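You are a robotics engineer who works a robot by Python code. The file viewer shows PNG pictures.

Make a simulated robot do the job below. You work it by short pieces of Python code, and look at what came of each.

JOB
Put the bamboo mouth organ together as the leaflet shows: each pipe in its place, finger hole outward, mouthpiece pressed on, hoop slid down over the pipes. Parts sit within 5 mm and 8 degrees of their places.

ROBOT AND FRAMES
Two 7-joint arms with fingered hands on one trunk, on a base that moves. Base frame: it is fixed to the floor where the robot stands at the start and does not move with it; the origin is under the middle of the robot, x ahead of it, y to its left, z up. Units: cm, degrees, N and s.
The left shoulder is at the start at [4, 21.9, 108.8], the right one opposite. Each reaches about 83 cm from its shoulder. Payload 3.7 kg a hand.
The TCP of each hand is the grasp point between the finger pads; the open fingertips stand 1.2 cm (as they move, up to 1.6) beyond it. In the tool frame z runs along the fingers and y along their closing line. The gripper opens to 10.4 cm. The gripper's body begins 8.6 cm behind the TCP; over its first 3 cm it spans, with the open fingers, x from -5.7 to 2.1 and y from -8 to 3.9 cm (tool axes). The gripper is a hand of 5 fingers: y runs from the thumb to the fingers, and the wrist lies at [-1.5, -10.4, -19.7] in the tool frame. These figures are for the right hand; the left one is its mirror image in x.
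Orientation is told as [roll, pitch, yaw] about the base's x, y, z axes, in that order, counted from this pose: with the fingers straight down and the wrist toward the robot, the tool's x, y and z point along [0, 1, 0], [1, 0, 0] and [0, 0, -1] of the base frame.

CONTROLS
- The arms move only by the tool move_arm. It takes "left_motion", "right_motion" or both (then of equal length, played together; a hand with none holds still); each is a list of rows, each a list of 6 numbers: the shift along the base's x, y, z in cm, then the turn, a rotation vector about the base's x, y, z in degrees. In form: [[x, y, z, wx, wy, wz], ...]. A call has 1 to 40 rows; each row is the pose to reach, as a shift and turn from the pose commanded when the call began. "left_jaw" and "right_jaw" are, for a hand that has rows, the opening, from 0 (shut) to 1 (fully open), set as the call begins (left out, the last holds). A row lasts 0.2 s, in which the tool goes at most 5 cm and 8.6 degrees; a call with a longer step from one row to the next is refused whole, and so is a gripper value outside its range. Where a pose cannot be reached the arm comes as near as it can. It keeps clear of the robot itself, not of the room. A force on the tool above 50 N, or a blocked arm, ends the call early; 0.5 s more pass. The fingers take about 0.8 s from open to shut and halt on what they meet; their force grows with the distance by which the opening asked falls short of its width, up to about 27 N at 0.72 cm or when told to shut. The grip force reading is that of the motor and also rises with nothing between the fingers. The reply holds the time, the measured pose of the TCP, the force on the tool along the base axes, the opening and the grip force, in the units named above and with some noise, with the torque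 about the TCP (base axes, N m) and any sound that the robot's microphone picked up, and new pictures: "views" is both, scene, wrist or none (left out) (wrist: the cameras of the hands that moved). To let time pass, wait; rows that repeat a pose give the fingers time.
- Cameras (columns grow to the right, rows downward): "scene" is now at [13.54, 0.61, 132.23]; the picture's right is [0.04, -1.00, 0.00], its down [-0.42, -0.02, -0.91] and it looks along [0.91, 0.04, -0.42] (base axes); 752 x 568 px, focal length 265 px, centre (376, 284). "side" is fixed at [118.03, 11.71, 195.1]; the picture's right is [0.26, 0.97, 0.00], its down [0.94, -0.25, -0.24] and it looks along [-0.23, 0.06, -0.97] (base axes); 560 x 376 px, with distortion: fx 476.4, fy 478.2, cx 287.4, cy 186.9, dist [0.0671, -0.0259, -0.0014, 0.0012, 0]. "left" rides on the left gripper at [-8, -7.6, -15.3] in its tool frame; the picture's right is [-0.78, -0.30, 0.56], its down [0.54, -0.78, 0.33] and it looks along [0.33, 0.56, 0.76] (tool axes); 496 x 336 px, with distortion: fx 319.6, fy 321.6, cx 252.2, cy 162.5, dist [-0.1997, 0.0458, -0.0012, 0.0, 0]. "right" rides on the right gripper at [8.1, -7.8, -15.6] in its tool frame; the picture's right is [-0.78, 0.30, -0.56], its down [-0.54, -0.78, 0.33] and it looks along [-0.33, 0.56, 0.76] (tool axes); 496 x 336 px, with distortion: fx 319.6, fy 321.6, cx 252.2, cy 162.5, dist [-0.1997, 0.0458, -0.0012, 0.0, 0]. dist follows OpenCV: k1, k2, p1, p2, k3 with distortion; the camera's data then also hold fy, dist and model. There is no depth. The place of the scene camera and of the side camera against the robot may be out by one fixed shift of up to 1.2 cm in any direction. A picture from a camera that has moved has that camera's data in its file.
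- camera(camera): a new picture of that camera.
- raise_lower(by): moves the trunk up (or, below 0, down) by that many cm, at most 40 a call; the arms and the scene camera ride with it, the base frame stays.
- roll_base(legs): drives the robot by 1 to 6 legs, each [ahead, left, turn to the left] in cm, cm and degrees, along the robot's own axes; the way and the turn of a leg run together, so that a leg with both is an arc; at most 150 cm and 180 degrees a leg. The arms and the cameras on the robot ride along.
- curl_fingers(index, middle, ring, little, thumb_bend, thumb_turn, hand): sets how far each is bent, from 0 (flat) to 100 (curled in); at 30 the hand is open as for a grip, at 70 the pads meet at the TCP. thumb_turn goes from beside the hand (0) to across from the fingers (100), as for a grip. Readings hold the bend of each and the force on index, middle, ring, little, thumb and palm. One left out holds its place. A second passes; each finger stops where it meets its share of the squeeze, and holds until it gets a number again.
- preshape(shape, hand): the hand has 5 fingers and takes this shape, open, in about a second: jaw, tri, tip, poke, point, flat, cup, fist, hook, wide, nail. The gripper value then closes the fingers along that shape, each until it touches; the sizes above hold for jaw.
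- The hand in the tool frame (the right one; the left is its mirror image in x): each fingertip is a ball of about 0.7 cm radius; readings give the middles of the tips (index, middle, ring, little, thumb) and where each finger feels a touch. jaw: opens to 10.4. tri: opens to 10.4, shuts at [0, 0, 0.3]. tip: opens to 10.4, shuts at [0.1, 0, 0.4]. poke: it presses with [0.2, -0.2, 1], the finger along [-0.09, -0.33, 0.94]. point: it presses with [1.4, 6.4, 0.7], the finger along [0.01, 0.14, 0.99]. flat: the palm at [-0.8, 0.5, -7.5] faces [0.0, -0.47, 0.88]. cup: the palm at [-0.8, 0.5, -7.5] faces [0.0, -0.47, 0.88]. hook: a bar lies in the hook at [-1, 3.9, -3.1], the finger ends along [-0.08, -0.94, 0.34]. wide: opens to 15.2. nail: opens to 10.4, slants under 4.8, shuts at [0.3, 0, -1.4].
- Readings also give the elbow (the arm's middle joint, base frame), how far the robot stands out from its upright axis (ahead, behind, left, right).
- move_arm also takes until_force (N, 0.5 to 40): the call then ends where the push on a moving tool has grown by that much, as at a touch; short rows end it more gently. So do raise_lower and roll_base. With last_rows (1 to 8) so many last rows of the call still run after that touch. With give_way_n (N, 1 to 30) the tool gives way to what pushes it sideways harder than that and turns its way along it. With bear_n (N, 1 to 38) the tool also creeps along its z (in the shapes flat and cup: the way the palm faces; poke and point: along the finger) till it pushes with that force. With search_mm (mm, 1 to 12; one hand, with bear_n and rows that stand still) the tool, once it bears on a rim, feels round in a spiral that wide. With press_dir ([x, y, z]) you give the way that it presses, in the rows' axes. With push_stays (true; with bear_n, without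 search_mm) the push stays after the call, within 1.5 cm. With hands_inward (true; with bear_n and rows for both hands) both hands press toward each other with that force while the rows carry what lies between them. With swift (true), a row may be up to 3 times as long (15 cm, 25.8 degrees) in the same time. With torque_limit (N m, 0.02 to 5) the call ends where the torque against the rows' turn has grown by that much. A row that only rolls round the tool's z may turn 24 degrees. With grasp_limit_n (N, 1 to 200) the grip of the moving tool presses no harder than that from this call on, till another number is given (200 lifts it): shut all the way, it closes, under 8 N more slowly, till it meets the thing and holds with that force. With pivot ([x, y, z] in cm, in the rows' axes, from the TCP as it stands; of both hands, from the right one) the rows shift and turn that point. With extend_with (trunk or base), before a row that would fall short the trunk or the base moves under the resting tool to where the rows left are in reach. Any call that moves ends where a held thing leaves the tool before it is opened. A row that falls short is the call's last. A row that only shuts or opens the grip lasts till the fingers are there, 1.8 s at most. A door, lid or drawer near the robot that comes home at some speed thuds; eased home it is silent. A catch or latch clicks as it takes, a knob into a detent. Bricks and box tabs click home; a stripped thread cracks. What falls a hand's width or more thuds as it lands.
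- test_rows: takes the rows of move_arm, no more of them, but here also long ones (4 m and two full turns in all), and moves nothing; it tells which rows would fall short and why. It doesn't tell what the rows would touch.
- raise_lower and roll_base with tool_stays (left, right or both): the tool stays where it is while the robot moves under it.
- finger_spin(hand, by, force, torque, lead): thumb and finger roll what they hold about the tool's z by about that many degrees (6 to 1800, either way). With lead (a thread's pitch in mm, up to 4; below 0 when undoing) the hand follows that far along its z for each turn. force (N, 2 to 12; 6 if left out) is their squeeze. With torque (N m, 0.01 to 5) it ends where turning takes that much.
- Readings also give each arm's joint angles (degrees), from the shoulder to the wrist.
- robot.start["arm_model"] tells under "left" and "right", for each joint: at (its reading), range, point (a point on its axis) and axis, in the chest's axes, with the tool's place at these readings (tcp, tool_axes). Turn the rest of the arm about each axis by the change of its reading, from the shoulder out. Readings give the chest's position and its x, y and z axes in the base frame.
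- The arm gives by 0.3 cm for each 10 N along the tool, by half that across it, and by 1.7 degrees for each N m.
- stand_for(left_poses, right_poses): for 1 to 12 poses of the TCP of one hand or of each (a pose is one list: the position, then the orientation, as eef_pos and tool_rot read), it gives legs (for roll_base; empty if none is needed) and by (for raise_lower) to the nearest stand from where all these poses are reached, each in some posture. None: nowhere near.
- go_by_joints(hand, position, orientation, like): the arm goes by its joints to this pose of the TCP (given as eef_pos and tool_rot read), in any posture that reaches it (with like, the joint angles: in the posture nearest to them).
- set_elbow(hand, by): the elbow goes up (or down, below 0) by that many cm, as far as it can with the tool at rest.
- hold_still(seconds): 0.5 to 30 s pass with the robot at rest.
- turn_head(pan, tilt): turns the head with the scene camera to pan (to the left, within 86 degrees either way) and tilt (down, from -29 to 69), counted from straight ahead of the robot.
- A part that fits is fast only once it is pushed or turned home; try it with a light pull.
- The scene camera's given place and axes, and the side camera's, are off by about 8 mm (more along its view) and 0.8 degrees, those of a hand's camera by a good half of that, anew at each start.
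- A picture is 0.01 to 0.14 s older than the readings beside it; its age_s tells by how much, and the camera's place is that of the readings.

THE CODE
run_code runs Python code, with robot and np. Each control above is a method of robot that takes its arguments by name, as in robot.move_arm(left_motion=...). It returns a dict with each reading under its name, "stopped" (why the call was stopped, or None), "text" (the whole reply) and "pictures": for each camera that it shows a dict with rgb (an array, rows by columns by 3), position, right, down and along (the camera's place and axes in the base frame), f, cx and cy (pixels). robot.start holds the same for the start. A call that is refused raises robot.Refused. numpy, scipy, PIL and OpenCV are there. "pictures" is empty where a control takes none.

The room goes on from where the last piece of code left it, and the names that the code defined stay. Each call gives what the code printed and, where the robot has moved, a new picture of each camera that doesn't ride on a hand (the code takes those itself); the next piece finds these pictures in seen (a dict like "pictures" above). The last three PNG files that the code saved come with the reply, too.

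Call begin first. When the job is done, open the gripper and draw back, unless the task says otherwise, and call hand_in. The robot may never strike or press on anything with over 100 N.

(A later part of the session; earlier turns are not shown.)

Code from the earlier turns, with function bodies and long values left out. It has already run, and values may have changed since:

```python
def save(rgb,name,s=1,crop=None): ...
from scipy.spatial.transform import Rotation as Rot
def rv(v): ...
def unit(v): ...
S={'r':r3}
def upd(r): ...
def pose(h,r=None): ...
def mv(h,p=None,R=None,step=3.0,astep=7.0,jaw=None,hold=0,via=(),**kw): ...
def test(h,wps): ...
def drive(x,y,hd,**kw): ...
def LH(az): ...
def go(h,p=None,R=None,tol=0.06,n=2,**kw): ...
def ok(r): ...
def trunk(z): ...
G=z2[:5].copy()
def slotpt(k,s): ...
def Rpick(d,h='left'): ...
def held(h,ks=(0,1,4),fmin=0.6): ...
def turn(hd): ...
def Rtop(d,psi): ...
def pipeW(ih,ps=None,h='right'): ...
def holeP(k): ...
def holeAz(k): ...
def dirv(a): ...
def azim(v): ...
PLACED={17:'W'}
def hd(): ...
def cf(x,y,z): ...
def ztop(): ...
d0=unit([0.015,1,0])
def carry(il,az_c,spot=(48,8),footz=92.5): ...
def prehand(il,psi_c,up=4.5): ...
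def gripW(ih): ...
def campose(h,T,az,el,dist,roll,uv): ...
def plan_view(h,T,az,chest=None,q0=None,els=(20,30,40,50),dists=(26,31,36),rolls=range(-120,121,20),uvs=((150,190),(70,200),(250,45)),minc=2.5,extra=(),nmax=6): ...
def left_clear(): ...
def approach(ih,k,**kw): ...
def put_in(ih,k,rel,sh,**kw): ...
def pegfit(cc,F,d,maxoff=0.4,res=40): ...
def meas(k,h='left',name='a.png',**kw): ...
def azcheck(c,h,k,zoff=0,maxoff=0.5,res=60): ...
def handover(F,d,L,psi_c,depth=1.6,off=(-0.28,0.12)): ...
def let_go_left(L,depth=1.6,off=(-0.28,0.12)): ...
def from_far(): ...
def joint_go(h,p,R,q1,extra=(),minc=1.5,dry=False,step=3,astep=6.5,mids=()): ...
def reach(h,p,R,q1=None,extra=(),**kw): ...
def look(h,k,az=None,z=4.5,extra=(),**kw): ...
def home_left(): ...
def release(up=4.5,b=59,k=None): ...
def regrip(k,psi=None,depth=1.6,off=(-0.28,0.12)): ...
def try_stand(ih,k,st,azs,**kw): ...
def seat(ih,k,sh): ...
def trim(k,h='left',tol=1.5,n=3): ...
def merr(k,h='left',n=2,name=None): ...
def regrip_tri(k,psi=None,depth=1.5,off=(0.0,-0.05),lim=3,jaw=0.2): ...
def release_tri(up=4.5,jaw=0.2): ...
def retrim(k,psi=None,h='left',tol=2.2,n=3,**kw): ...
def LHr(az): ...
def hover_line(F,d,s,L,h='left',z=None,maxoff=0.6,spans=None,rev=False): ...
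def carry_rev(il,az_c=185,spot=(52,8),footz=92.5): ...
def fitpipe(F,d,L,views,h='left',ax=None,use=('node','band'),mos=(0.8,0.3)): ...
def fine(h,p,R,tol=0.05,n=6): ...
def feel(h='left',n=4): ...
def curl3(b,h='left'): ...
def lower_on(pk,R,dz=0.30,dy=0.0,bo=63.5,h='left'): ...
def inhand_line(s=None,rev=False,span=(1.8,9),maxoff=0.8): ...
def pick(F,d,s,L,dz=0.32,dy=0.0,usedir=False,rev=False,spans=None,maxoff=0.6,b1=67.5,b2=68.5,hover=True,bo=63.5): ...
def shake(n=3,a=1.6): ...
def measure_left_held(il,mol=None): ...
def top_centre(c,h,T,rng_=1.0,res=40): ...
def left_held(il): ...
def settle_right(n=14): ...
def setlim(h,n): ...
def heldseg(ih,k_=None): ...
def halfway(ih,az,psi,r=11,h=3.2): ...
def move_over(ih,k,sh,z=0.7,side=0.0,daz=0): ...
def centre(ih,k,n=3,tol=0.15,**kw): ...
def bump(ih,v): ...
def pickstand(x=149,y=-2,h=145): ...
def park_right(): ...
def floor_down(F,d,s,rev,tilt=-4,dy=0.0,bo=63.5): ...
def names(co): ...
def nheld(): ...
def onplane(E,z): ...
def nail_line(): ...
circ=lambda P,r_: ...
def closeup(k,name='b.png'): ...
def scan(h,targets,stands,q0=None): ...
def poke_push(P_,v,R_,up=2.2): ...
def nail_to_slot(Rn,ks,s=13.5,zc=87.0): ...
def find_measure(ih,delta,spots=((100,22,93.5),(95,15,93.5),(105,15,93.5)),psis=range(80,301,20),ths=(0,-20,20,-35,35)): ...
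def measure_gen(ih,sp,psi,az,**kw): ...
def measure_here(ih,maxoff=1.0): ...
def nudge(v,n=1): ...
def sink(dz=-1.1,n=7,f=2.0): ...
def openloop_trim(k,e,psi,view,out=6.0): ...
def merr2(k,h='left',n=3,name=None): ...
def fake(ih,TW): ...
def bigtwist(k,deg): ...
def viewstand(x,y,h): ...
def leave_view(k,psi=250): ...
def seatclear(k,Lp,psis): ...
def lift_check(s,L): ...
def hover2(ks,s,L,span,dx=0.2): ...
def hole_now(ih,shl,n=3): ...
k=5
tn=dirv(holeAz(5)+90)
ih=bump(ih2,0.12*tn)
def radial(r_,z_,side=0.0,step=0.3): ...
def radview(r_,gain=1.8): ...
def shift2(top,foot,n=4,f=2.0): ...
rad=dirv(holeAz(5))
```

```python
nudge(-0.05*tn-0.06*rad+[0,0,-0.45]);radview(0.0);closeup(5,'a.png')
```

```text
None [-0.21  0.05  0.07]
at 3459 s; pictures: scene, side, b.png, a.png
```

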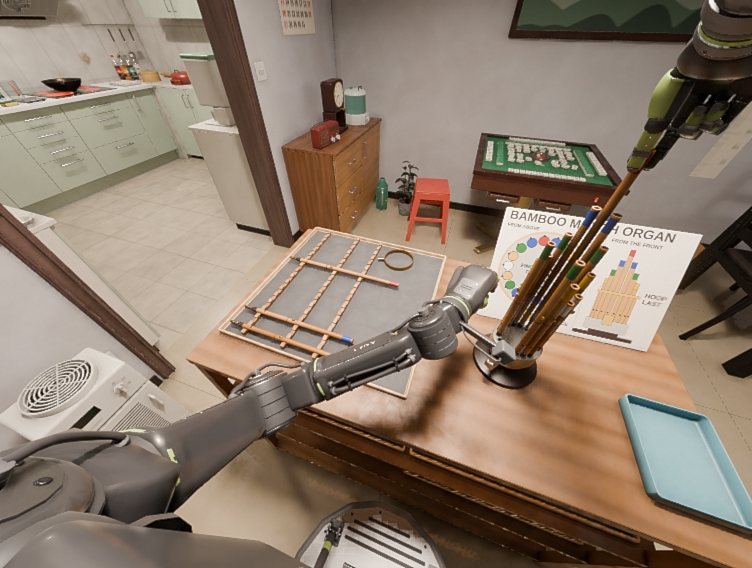

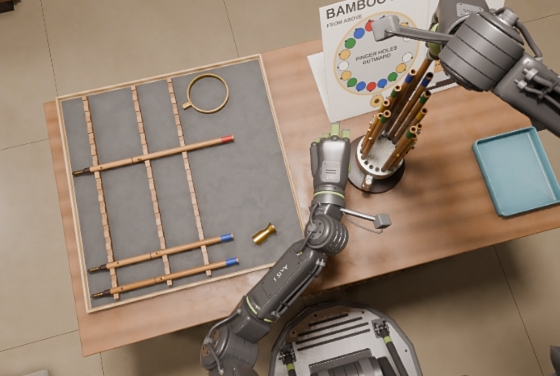

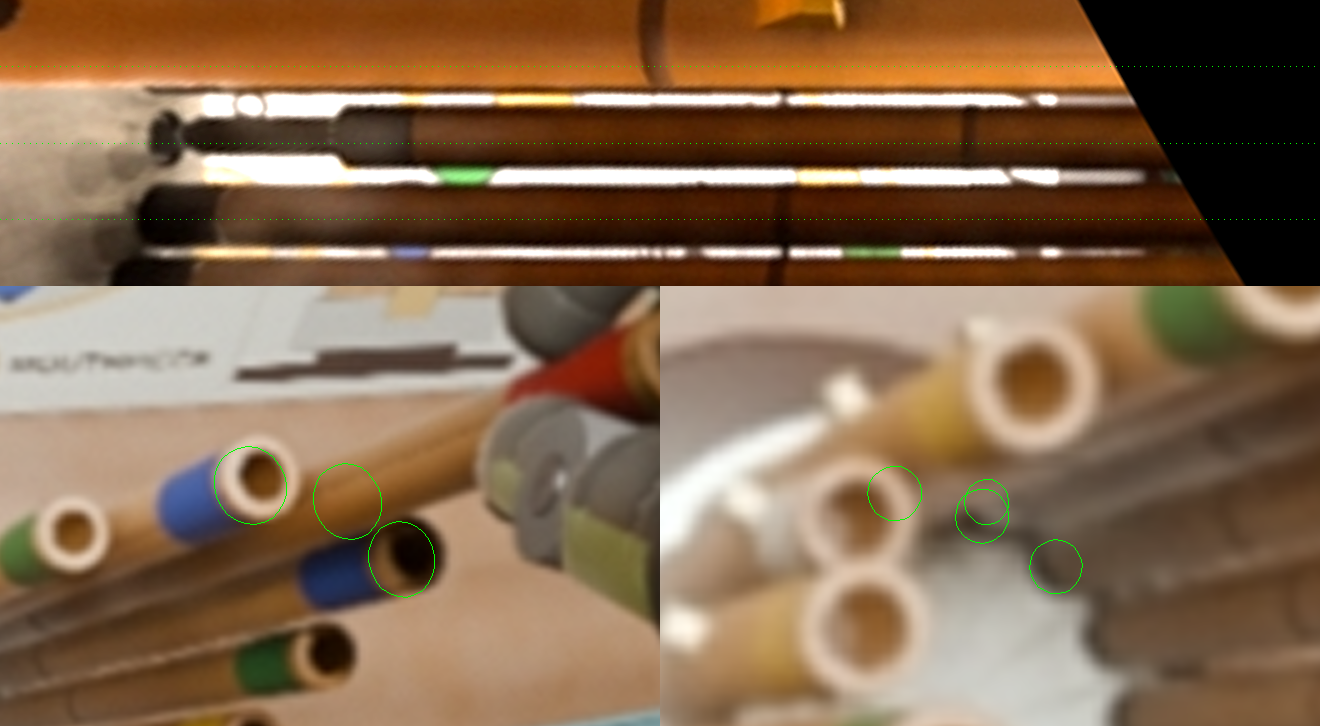

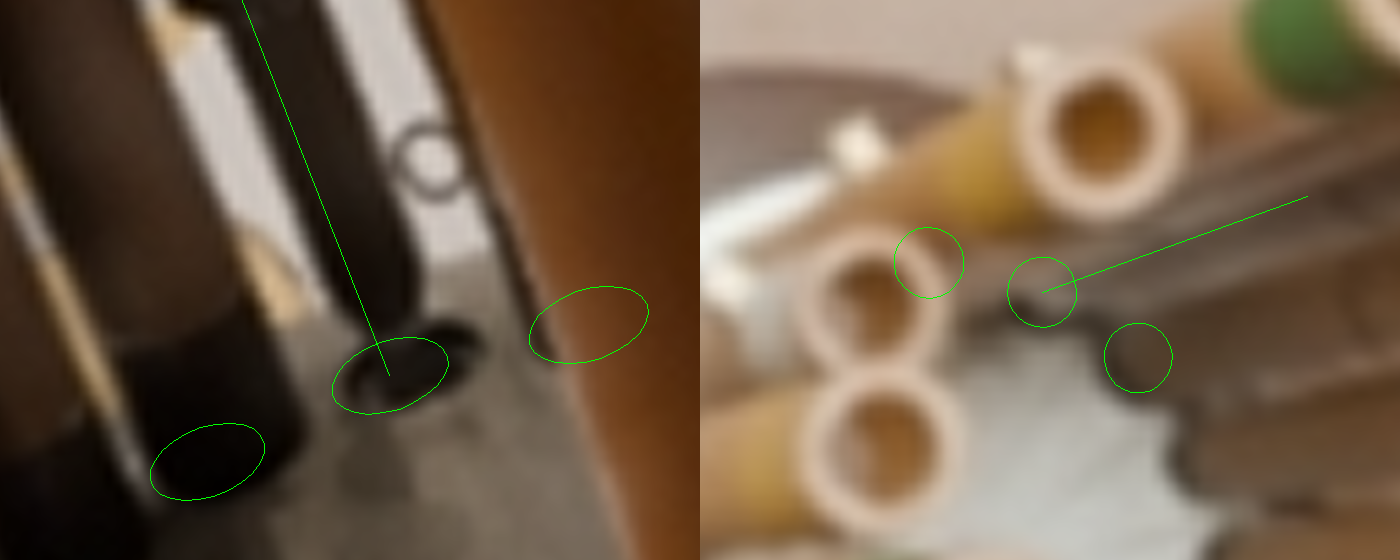

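```python
r=sink(-1.4,10);radview(0.0)
```

```text
None [-0.07 -0.33 -1.46] [2.0, 4.4, 0.0, 0.1, 5.1, 0.1]
at 3462 s; pictures: scene, side, b.png
```

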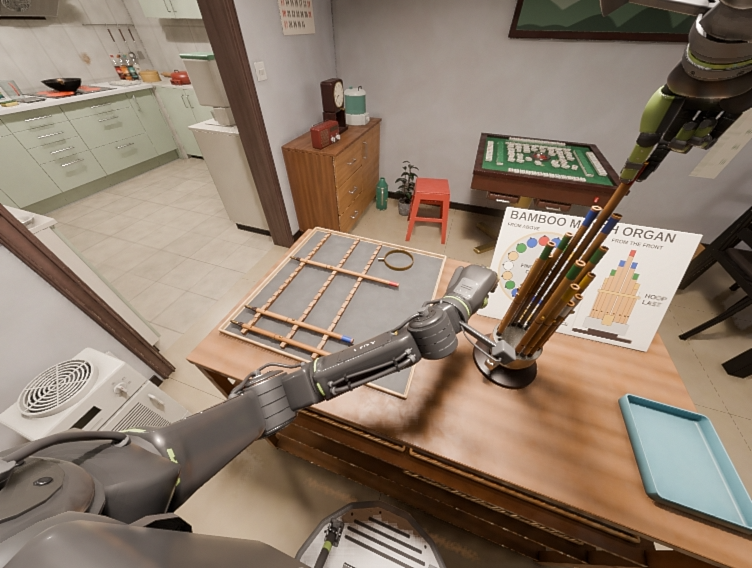

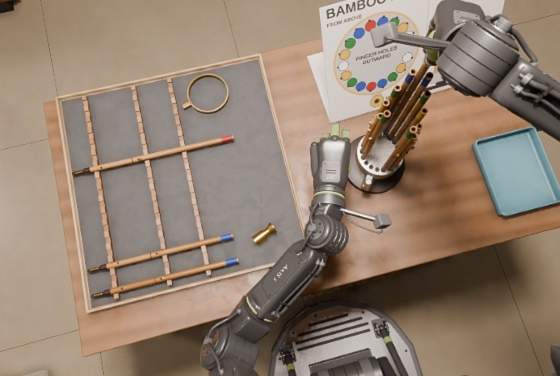

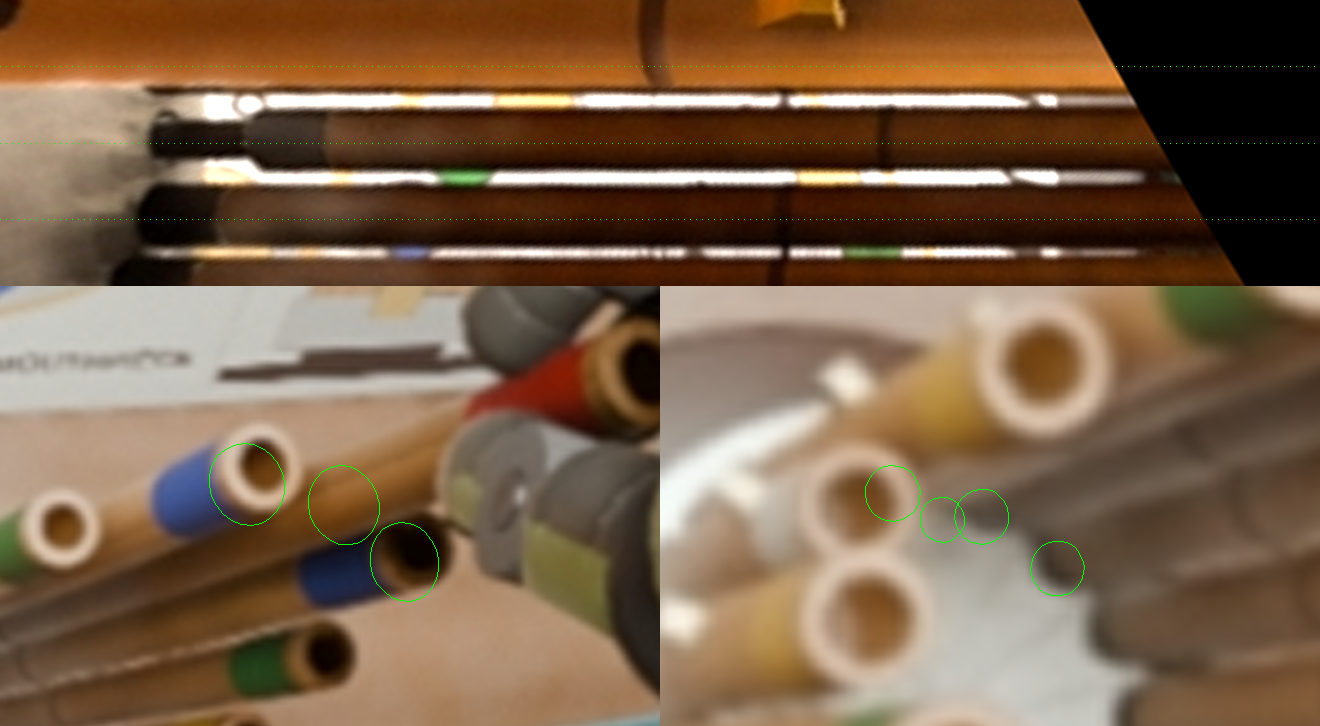

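```python
r=sink(-1.4,8,2.2)
if not r['stopped']:
    bigtwist(5,15);ih['u']=ih['ureal']
    print(azim(pose('right')[1]@ih['u']),holeAz(5))
    r=sink(-0.9,8,2.0)
radview(0.0)
```

```text
None [-0.1  -0.4  -2.91] [1.9, 4.3, 0.0, 0.0, 5.1, 0.1]
None [-0.15 -0.23 -2.74]
every row is in reach
3466.7 ff [1.9, 4.5, 0.0, 0.1, 5.3, 0.1] b [68, 68, 100, 100, 68, 100] tips [[0.86, 0.38], [0.87, 0.39], [-0.92, 0.31]] touch [[0.21, 0.59, 0.45], [-0.85, 0.62, 0.34], [-0.04, -0.26, 0.34]] g 5.8 o 0.45
152.4888225818783 152.59505429562552
stopped in row 8 (right hand): the force on the tool changed by as much as was asked; the commanded pose now lies on the row's line, as far along as the tool got [-0.13 -0.15 -3.3 ] [0.8, 1.2, 0.1, 0.1, 1.1, 0.0]
at 3469 s; pictures: scene, side, b.png
```

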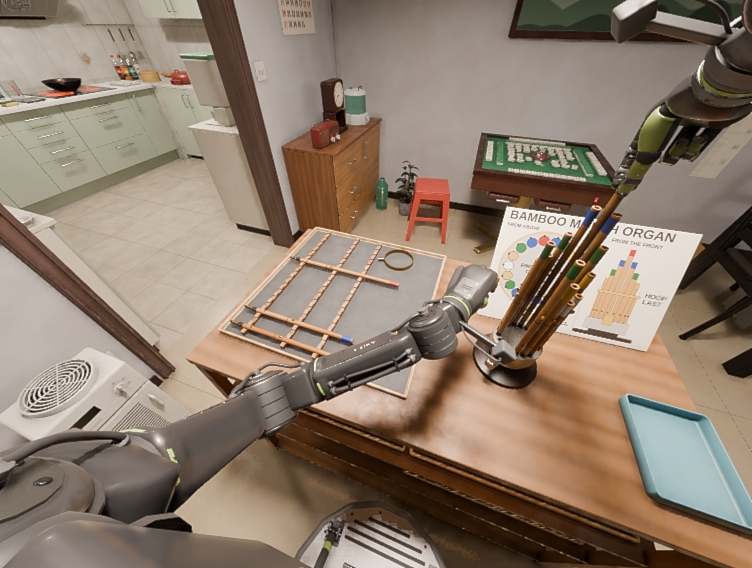

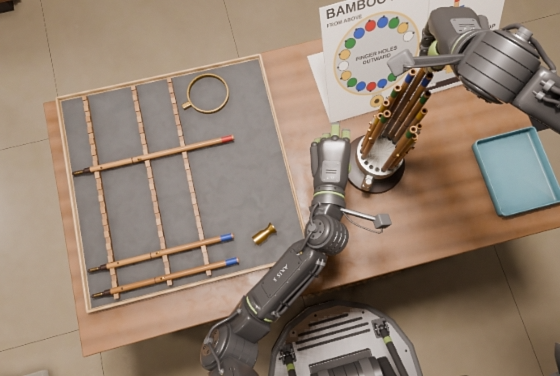

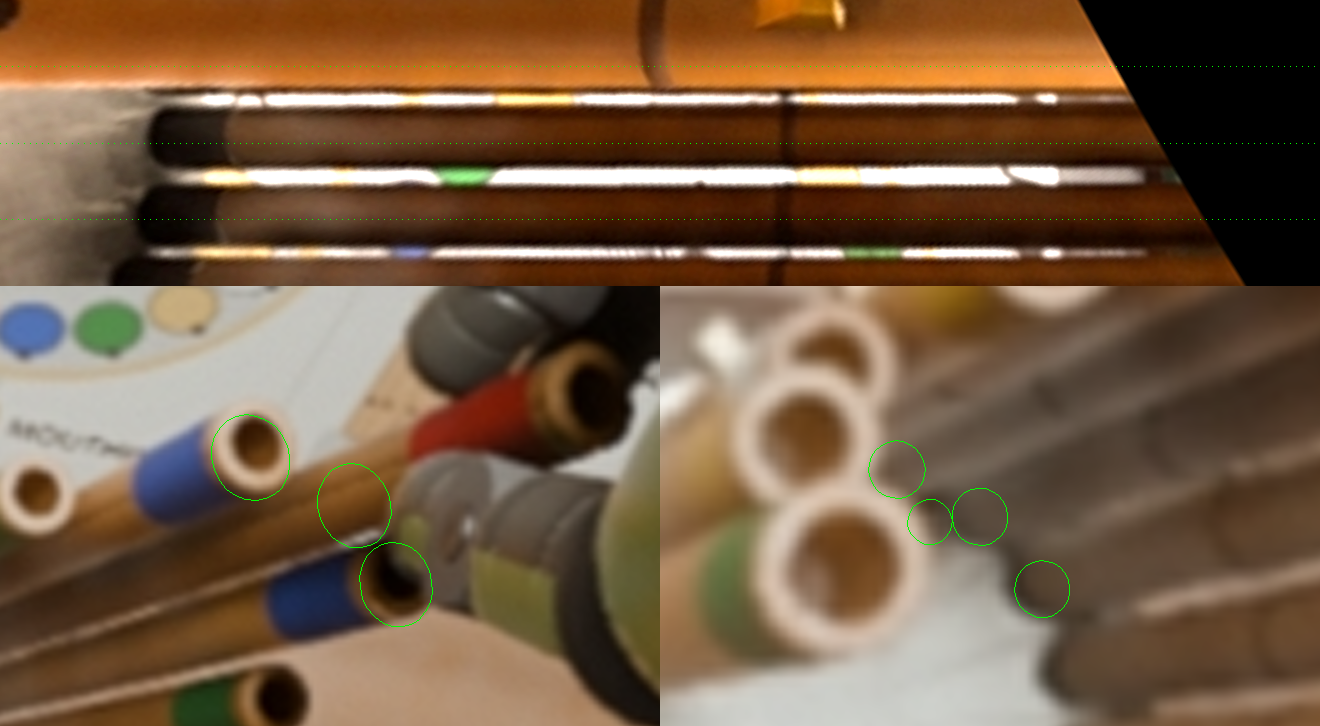

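```python
PLACED[5]='R'
release_tri(4.5,0.2);radview(0.0)
p,R=pose('left');ok(go('left',p-5*R[:,2]+[3,-5,2],R,tol=2));home_left()
p,R=pose('right');print(p,ztop())
ok(go('right',np.array([p[0]+2,p[1]+1,ztop()+4.0]),Rtop([0,0,1],200),tol=1.0))
```

```text
path clearance 7.6 margin 17
[ 88.07  42.25 130.59] 127.21682888271607
at 3482 s; pictures: scene, side, b.png
```

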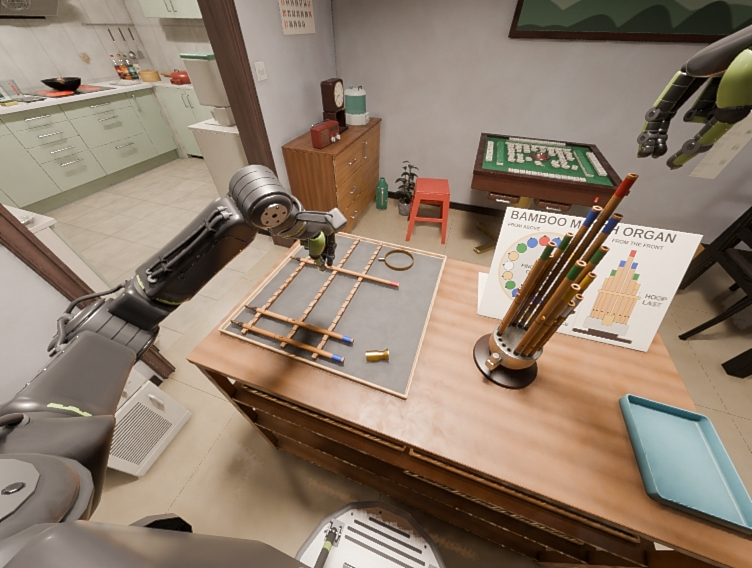

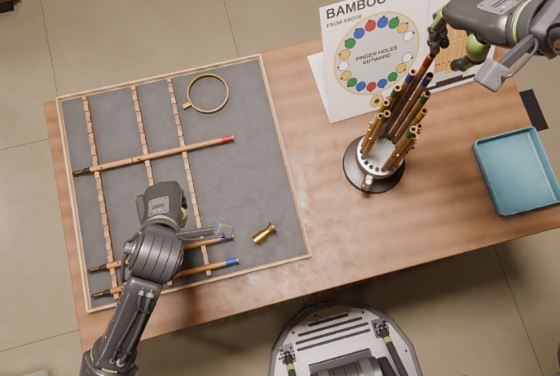

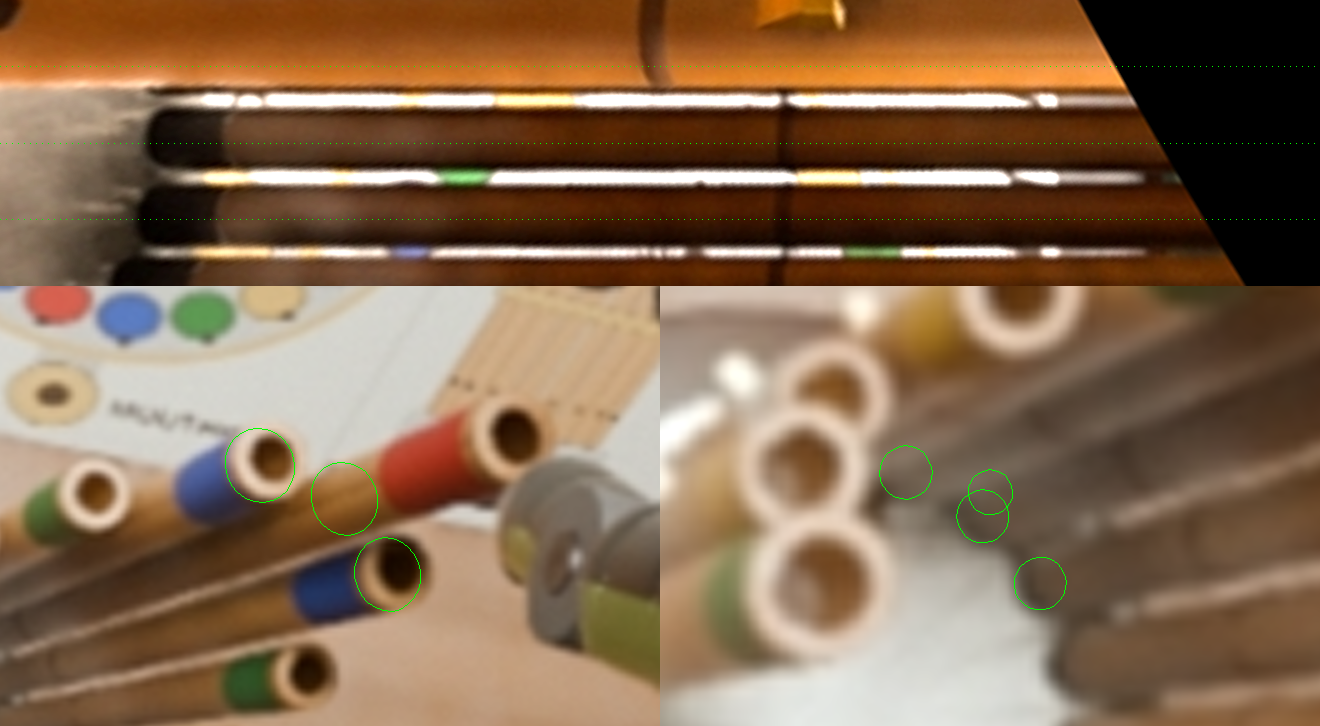

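```python
viewstand(149.5,62,250)
for az in (140,146,150):
    o_=plan_view('right',holeP(5)+[0,0,4.5],az,els=(25,35),dists=(22,24,26),rolls=(-30,-40,-50,-60),uvs=((230,70),(330,80),(280,80)),minc=2.3,nmax=3)
    print(az,[(x['el'],x['dist'],x['uv'],x['roll'],int(x['mg']),round(float(x['c']),1)) for x in o_])
```

```text
[ 149.34   62.01 -110.4 ] [ 90.08  43.86 131.11] [147.6, 74.8, -103.0, 99.1, 73.3, -115.3, 58.6]
140 [(35, 22, (330, 80), -60, 15, 2.4), (35, 22, (230, 70), -40, 21, 3.0), (35, 22, (230, 70), -50, 18, 2.3)]
146 [(35, 22, (230, 70), -40, 13, 2.8), (35, 24, (330, 80), -40, 15, 3.5), (35, 24, (330, 80), -50, 12, 3.6)]
150 [(35, 24, (330, 80), -50, 7, 3.5), (35, 24, (330, 80), -40, 9, 3.1), (35, 24, (280, 80), -50, 6, 3.5)]
at 3500 s; pictures: scene, side
```

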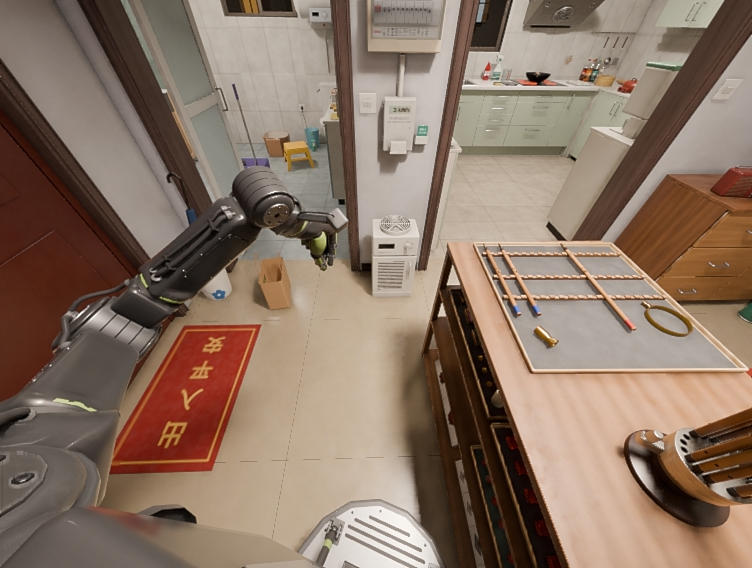

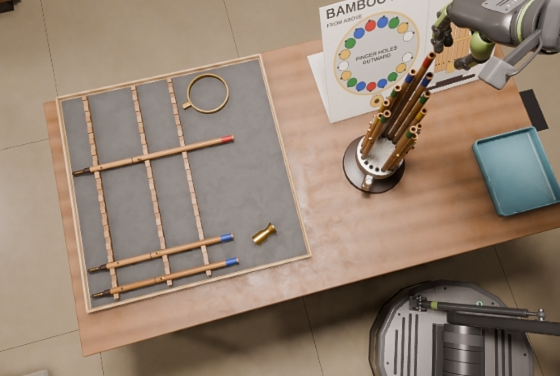

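```python
mid=np.array([holeP(5)[0],holeP(5)[1],ztop()+3.5])+7*dirv(120)
assert reach('right',mid,Rtop([0,0,1],235),tol=1)
x=look('right',5,146,z=4.5,els=(35,),dists=(24,),rolls=(-40,-50),uvs=((330,80),),minc=2.3)
ims=[]
for j in (6,5,4):
    merr2(j,'right');E,im=azcheck(S['c'],'right',j);ims.append(im)
save(np.vstack(ims),'b.png',1.3)
```

```text
path clearance 2.2 margin 2
path clearance 2.3 margin 13
look right 5 146 35 24 (330, 80) -40 [91.2, 62.2, -119.1, 29.7, 138.2, -89.3, -160.1]
  err 6 edge [-12.5 -12.6 -12.4] collar [5.8 5.1 5.8]
k 6 ERR edge -12.4 collar 5.8 th 18 s 6.87 c 0.73 off -0.04 r 0.61 | 0.14 r 0.60 sc 8.6
  err 5 edge [-9. -9. -9.] collar [7.4 8.3 8.3]
k 5 ERR edge -9.0 collar 8.3 th -2 s 6.86 c 0.78 off -0.08 r 0.68 | 0.11 r 0.53 sc 1.4
  err 4 edge [4.8 4.6 4.8] collar [-4.4 -5.7 -4.4]
k 4 ERR edge 4.8 collar -4.4 th -13 s 6.91 c 0.90 off 0.13 r 0.61 | 0.03 r 0.53 sc 2.6
at 3512 s; pictures: scene, side, b.png
```

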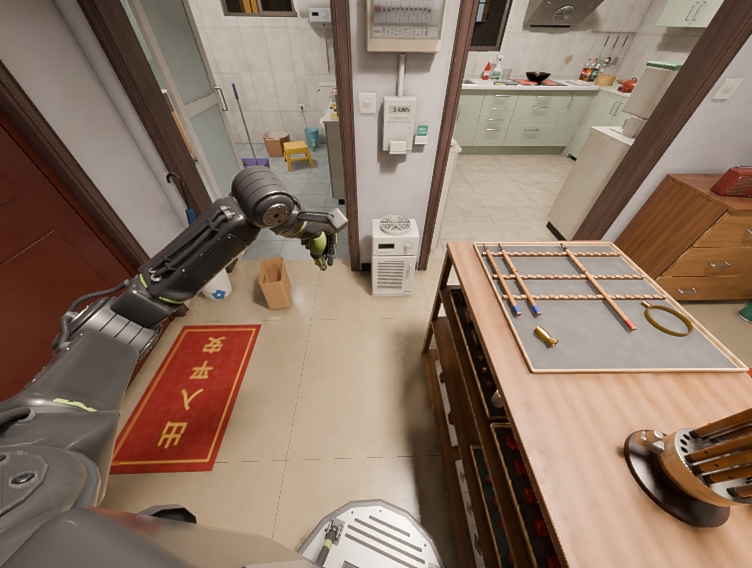

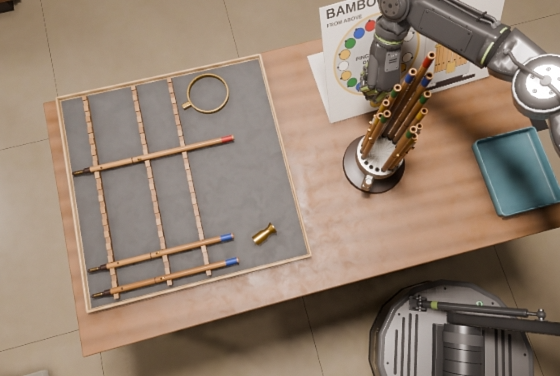

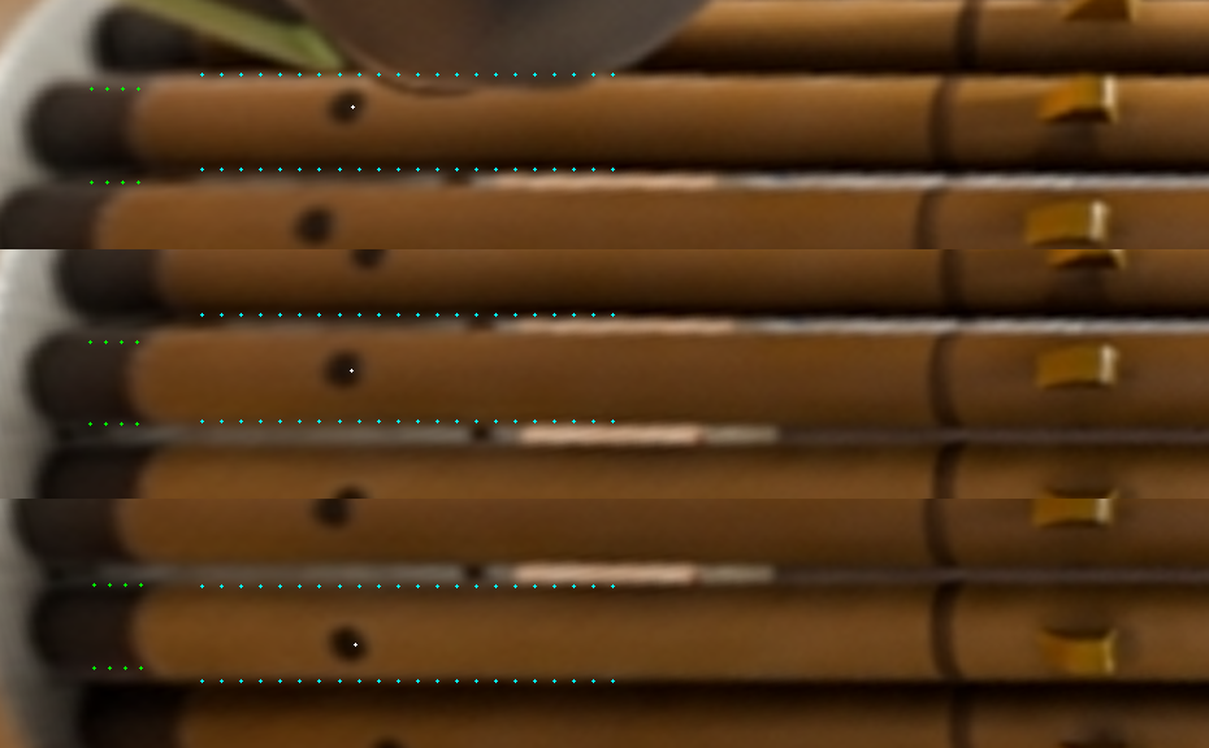

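```python
leave_view(5)
turn(200);drive(149.5,26,200);pickstand(149.7,-2,145);trunk(121.3)
setlim('left',5);curl3(63.5)
L=33.3;s=14.0;pk=slotpt(14,s);R=Rpick(d0,'left')
t=test('left',[(pk+[2,0,9],R),(pk+[0,0,3.2],R),(pk,R)])['text'].split('\n')[0];print(t);assert t.startswith('every')
ok(go('left',pk+[0,0,3.2],R,via=[(pk+[2,0,9],R)],tol=0.1))
F=hover2(14,s,L,(18.5,25));print(S['r']['left_joint angles'],S['r']['left_elbow'])
```

```text
path clearance 1.9 margin 8
path clearance 2.1 margin 11
[150.15  -1.87 144.7 ]
every row is in reach
hover: lateral [0.17 0.17] w [0.57 0.56] axial 0.27 {'band': 0.28} dir [0.01 1.   0.  ]
offset [0.02 0.27 0.  ] node -0.27999999999999936 {'node': -0.27}
[-5.9, 92.0, -32.0, 132.7, 21.8, -63.8, 103.1] [114.48, -42.56, 121.73]
at 3540 s; pictures: scene, side, a.png
```

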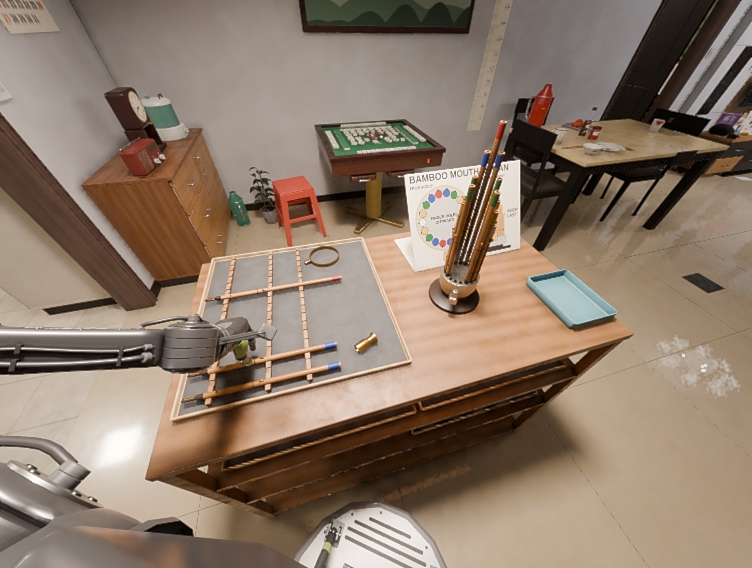

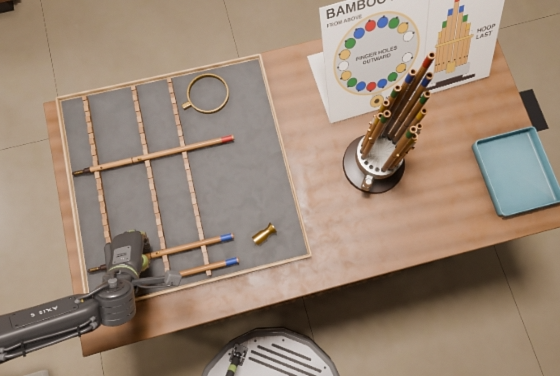

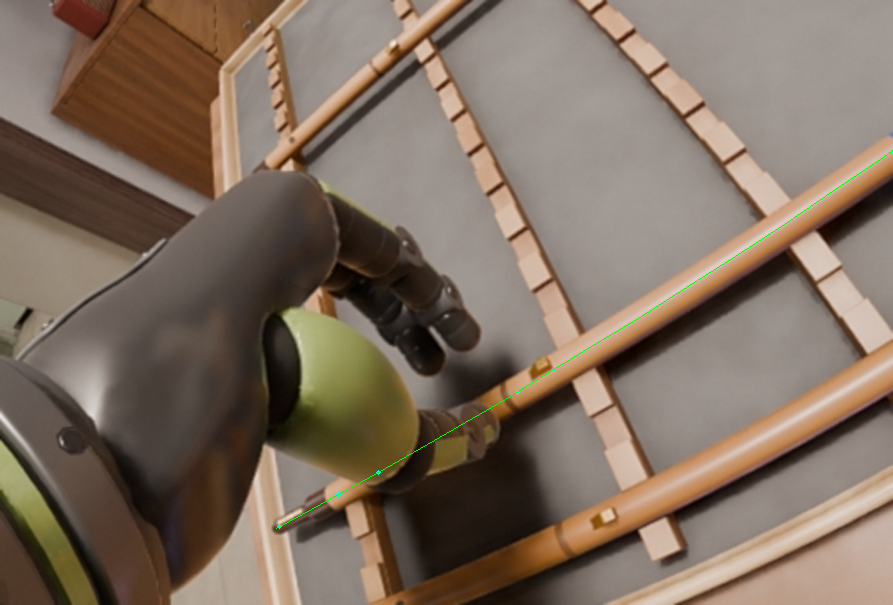

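```python
F=slotpt(14,0)+np.array([0.04,0.0,0]);s=14.2
il=pick(F,d0,s,L,hover=False,dz=0.36,b2=68.8)
shake()
```

```text
at [-0.09  0.03  0.05] [0.0, 0.0, 0.1, 0.0, 0.0, 0.0]
  t 3548.8 z 84.6 Fz -0.01 ff [0.3 2.  2.6] tipz [0.42 0.42 0.31] touchz [0.41 0.41 0.34] dz [-0.01 -0.01  0.03] y [ 0.61  0.69 -0.63] b [64.0, 66.0, 67.0]
  t 3550.8 z 84.64 Fz 0.53 ff [2.  2.2 4. ] tipz [0.56 0.47 0.39] touchz [0.48 0.51 0.4 ] dz [-0.08  0.04  0.01] y [ 0.65  0.62 -0.7 ] b [66.0, 66.0, 69.0]
  t 3553.3 z 85.1 Fz -0.14 ff [2.1 2.  4. ] tipz [0.56 0.47 0.39] touchz [0.51 0.48 0.44] dz [-0.05  0.01  0.05] y [ 0.6   0.56 -0.71] b [66.0, 66.0, 69.0]
offset at grip 0.35 along [-0.    0.89 -0.45] slope -0.3 deg w [0.56 0.54]
None
  t 3558.1 z 85.06 Fz -0.04 ff [1.8 2.  4. ] tipz [0.56 0.47 0.39] touchz [0.5  0.52 0.35] dz [-0.06  0.05 -0.04] y [ 0.64  0.62 -0.66] b [66.0, 66.0, 69.0]
offset at grip 0.28 along [ 0.    0.89 -0.45] slope -0.1 deg w [0.64 0.62]
at 3559 s; pictures: scene, side, a.png
```

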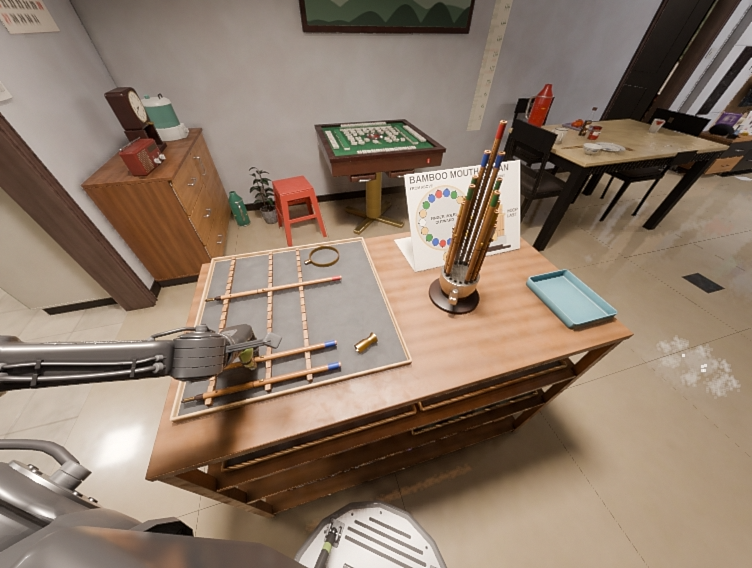

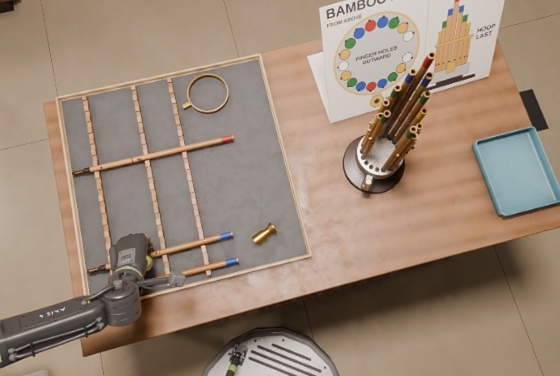

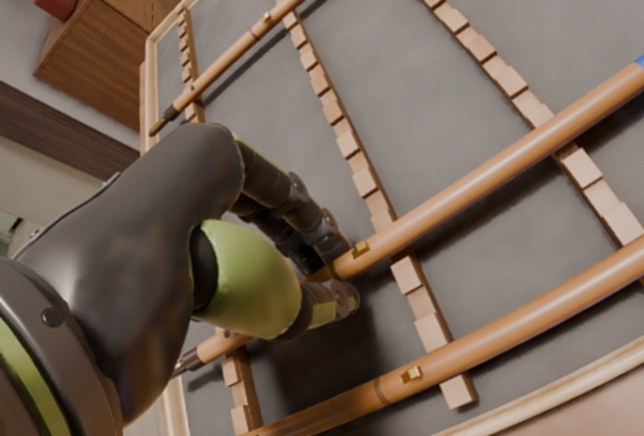

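```python
carry(il,105,footz=91)
F,d=prehand(il,-28)
```

```text
Traceback (most recent call last):
  File "code373", line 1, in <module>
    carry(il,105,footz=91)
    ~~~~~^^^^^^^^^^^^^^^^^
RuntimeError: left hand would fall short: row 1, 2 (row 1: joint 4 at its end (1 is at the shoulder); short by 7.8 cm and 0.0 degrees; another posture of the arm reaches the last pose; with extend_with the robot looks for a place from which the rows are in reach)
at 3560 s; pictures: scene, side
```

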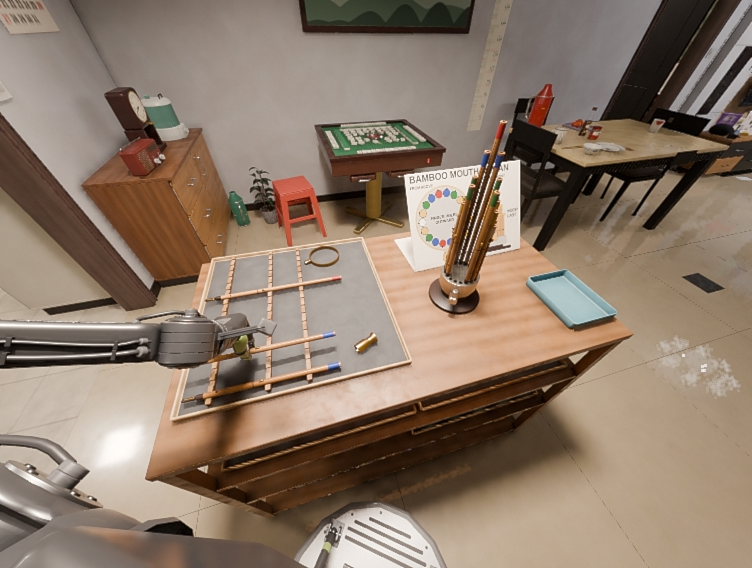

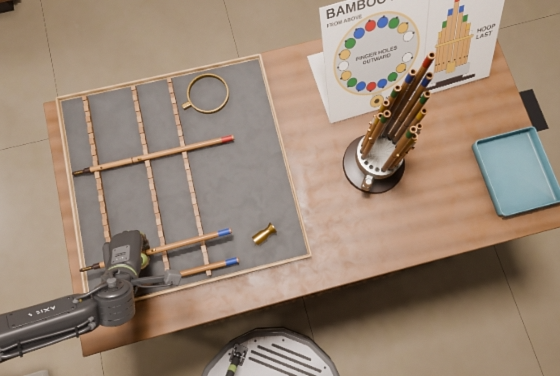

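```python
def carry(il,az_c,spot=(48,8),footz=92.5):
    p,R=pose('left')
    if p[2]<88: ok(mv('left',p+[0,0,3.5],R,step=0.8))
    up=np.array([min(p[0]+5,96),max(p[1]+2,-8),max(p[2],101)])
    tgt=cf(spot[0],spot[1],footz+il['s']);Rt=LH(az_c+hd())
    m=(up+tgt)/2;m[2]=max(m[2],tgt[2]+1,103)
    Rm=rv(Rot.from_matrix(LH(90+hd())@R.T).as_rotvec(degrees=True)*0.55)@R
    wps=[(up,R),(m,Rm),(tgt+[0,0,1],LH(min(az_c,105)+hd())),(tgt,Rt)]
    t=test('left',wps)['text'].split('\n')[0]
    if not t.startswith('every'): raise RuntimeError(t)
    # sweep check of the carried pipe against table things and the organ
    cur=pose('left');lo=99;dm=99
    for (pa,Ra),(pb,Rb) in zip([cur]+wps[:-1],wps):
        w=Rot.from_matrix(Rb@Ra.T).as_rotvec(degrees=True)
        for t_ in np.linspace(0,1,12):
            F_,d_=pipeW(il,(pa+(pb-pa)*t_,rv(w*t_)@Ra),'left');X=np.array([F_+s_*d_ for s_ in np.linspace(0,il['L'],8)])
            lo=min(lo,X[:,2].min());dm=min(dm,np.linalg.norm(X[:,:2]-G[:2],axis=1).min())
    print('lowest',round(lo,1),'nearest to organ axis',round(dm,1));assert lo>86.5 and dm>9
    ok(mv('left',tgt,Rt,via=wps[:-1],step=1.5,astep=4))
    feel(n=2);print(S['r']['left_elbow'],S['r']['left_joint angles'])
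    if not held('left'): raise RuntimeError('lost grip')
carry(il,105,footz=91)
F,d=prehand(il,-28)
```

```text
lowest 88.3 nearest to organ axis 25.2
  t 3569.2 z 105.18 Fz -0.01 ff [2.  1.9 4. ] tipz [0.56 0.47 0.39] touchz [0.52 0.47 0.4 ] dz [-0.04  0.01  0.01] y [ 0.62  0.57 -0.69] b [66.0, 66.0, 69.0]
[123.61, -26.16, 93.07] [3.5, 25.4, -13.1, 120.0, 55.7, -27.6, 65.0]
top seen [-0.29  0.38  0.  ] score 1.12 ax {'band': 0.15} in left tool [-19.25   0.53   0.64]
at 3576 s; pictures: scene, side, a.png
```

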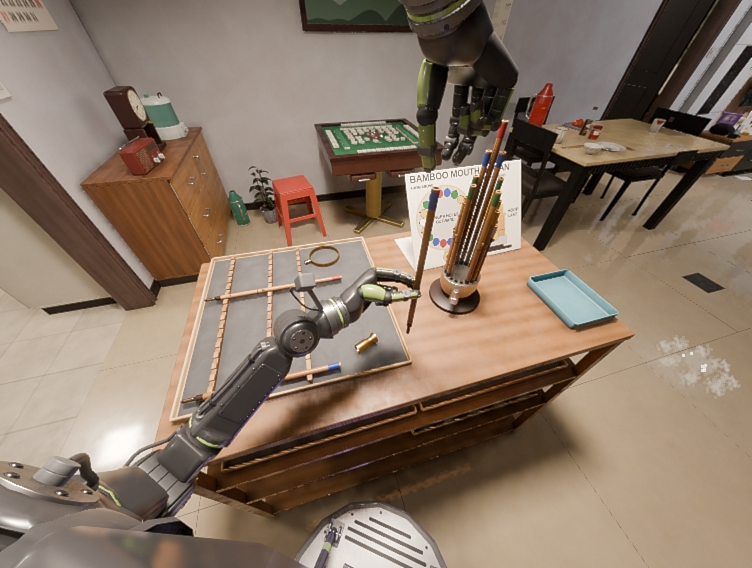

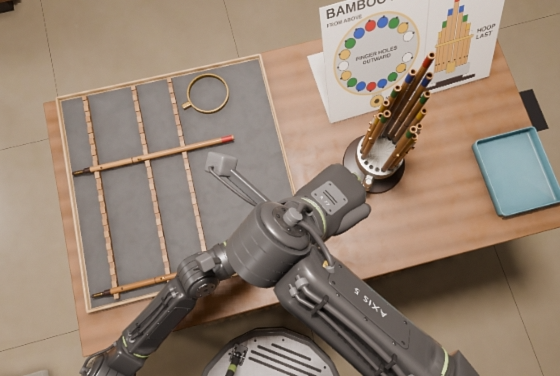

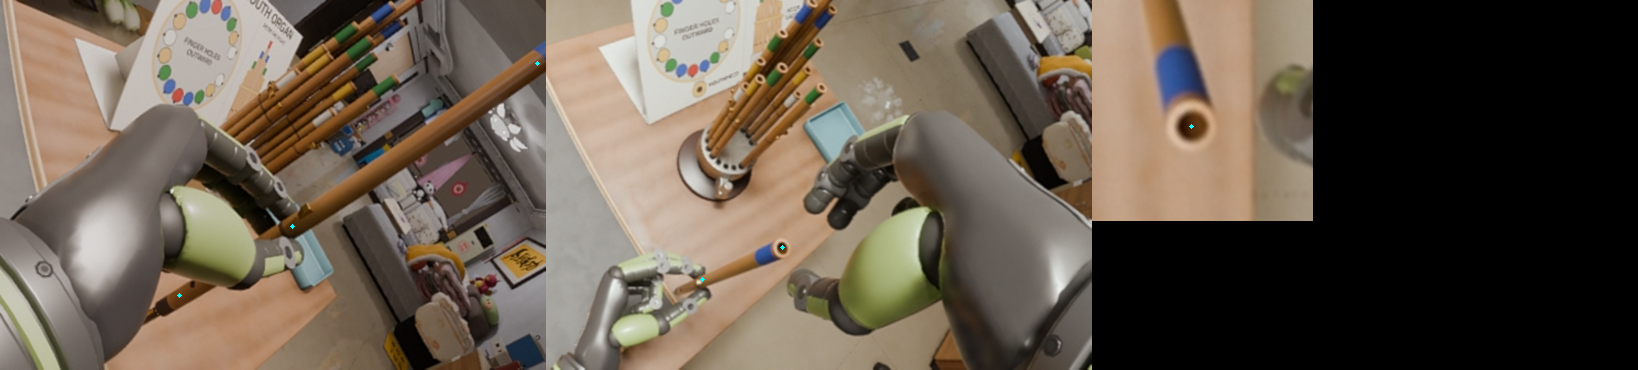

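```python
ih=handover(F,d,L,-28)
print(S['r']['left_elbow'],S['r']['left_contact_force'])
```

```text
3585.7 ff [0.1, 5.6, 0.0, 0.1, 5.3, 0.0] b [67, 66, 100, 100, 69, 100] tips [[1.01, 0.41], [1.06, 0.4], [-0.87, 0.32]] touch [None, [-0.88, 0.63, 0.41], [-0.25, -0.43, 0.28]] g 5.7 o 0.43
3588.7 ff [0.1, 4.7, 0.0, 0.0, 4.7, 0.0] b [70, 68, 100, 100, 69, 100] tips [[0.75, 0.49], [0.96, 0.41], [-1.13, 0.33]] touch [None, [-0.94, 0.55, 0.35], [-0.53, -0.66, 0.42]] g 5.1 o 0.44
Traceback (most recent call last):
  File "code375", line 1, in <module>
    ih=handover(F,d,L,-28)
RuntimeError: right grip poor
at 3589 s; pictures: scene, side
```

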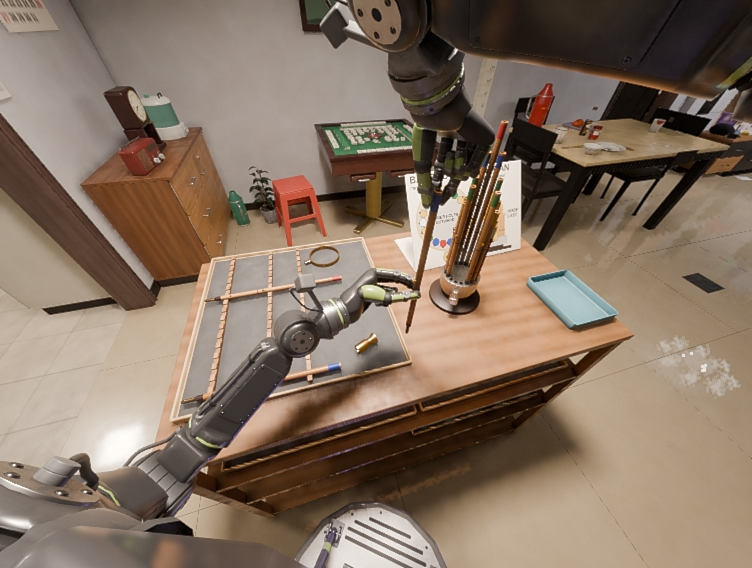

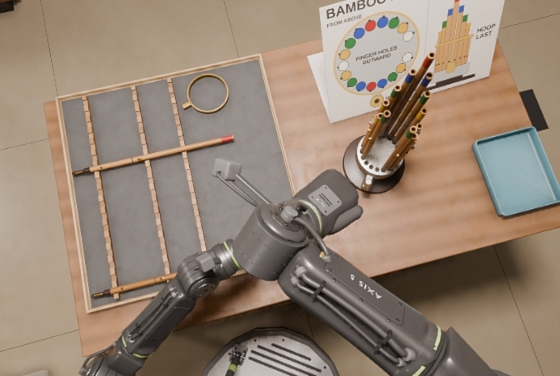

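```python
upd(robot.curl_fingers(index=55,middle=56,thumb_bend=57,hand='right'))
feel(n=2)
p,R=pose('right');print('top in right tool',R.T@(F+L*d-p))
ok(mv('right',p+[0,0,3.4],R,step=0.8))
at,n,E=inhand_line(span=(1.8,8));il['line']=(at,(E['off'][1]-E['off'][0])/(E['sb']-E['sa']))
T_old=F+L*d
F,d=left_held(il);print(F+L*d-T_old,R.T@(F+L*d-T_old))
```

```text
t 3591.0 z 105.28 Fz -0.33 ff [2.2 1.8 4. ] tipz [0.56 0.47 0.35] touchz [0.48 0.46 0.34] dz [-0.08 -0.01 -0.01] y [ 0.61  0.54 -0.74] b [66.0, 66.0, 69.0]
top in right tool [-0.3   0.18 -1.09]
offset at grip 0.23 along [ 0.    0.89 -0.45] slope 0.5 deg w [0.61 0.62]
top seen [-0.12  0.33  0.  ] score 1.26 ax {'band': 0.15} in left tool [-19.24   0.56   0.65]
[-0.02 -0.05 -0.01] [ 0.04 -0.04  0.01]
at 3593 s; pictures: scene, side, a.png
```

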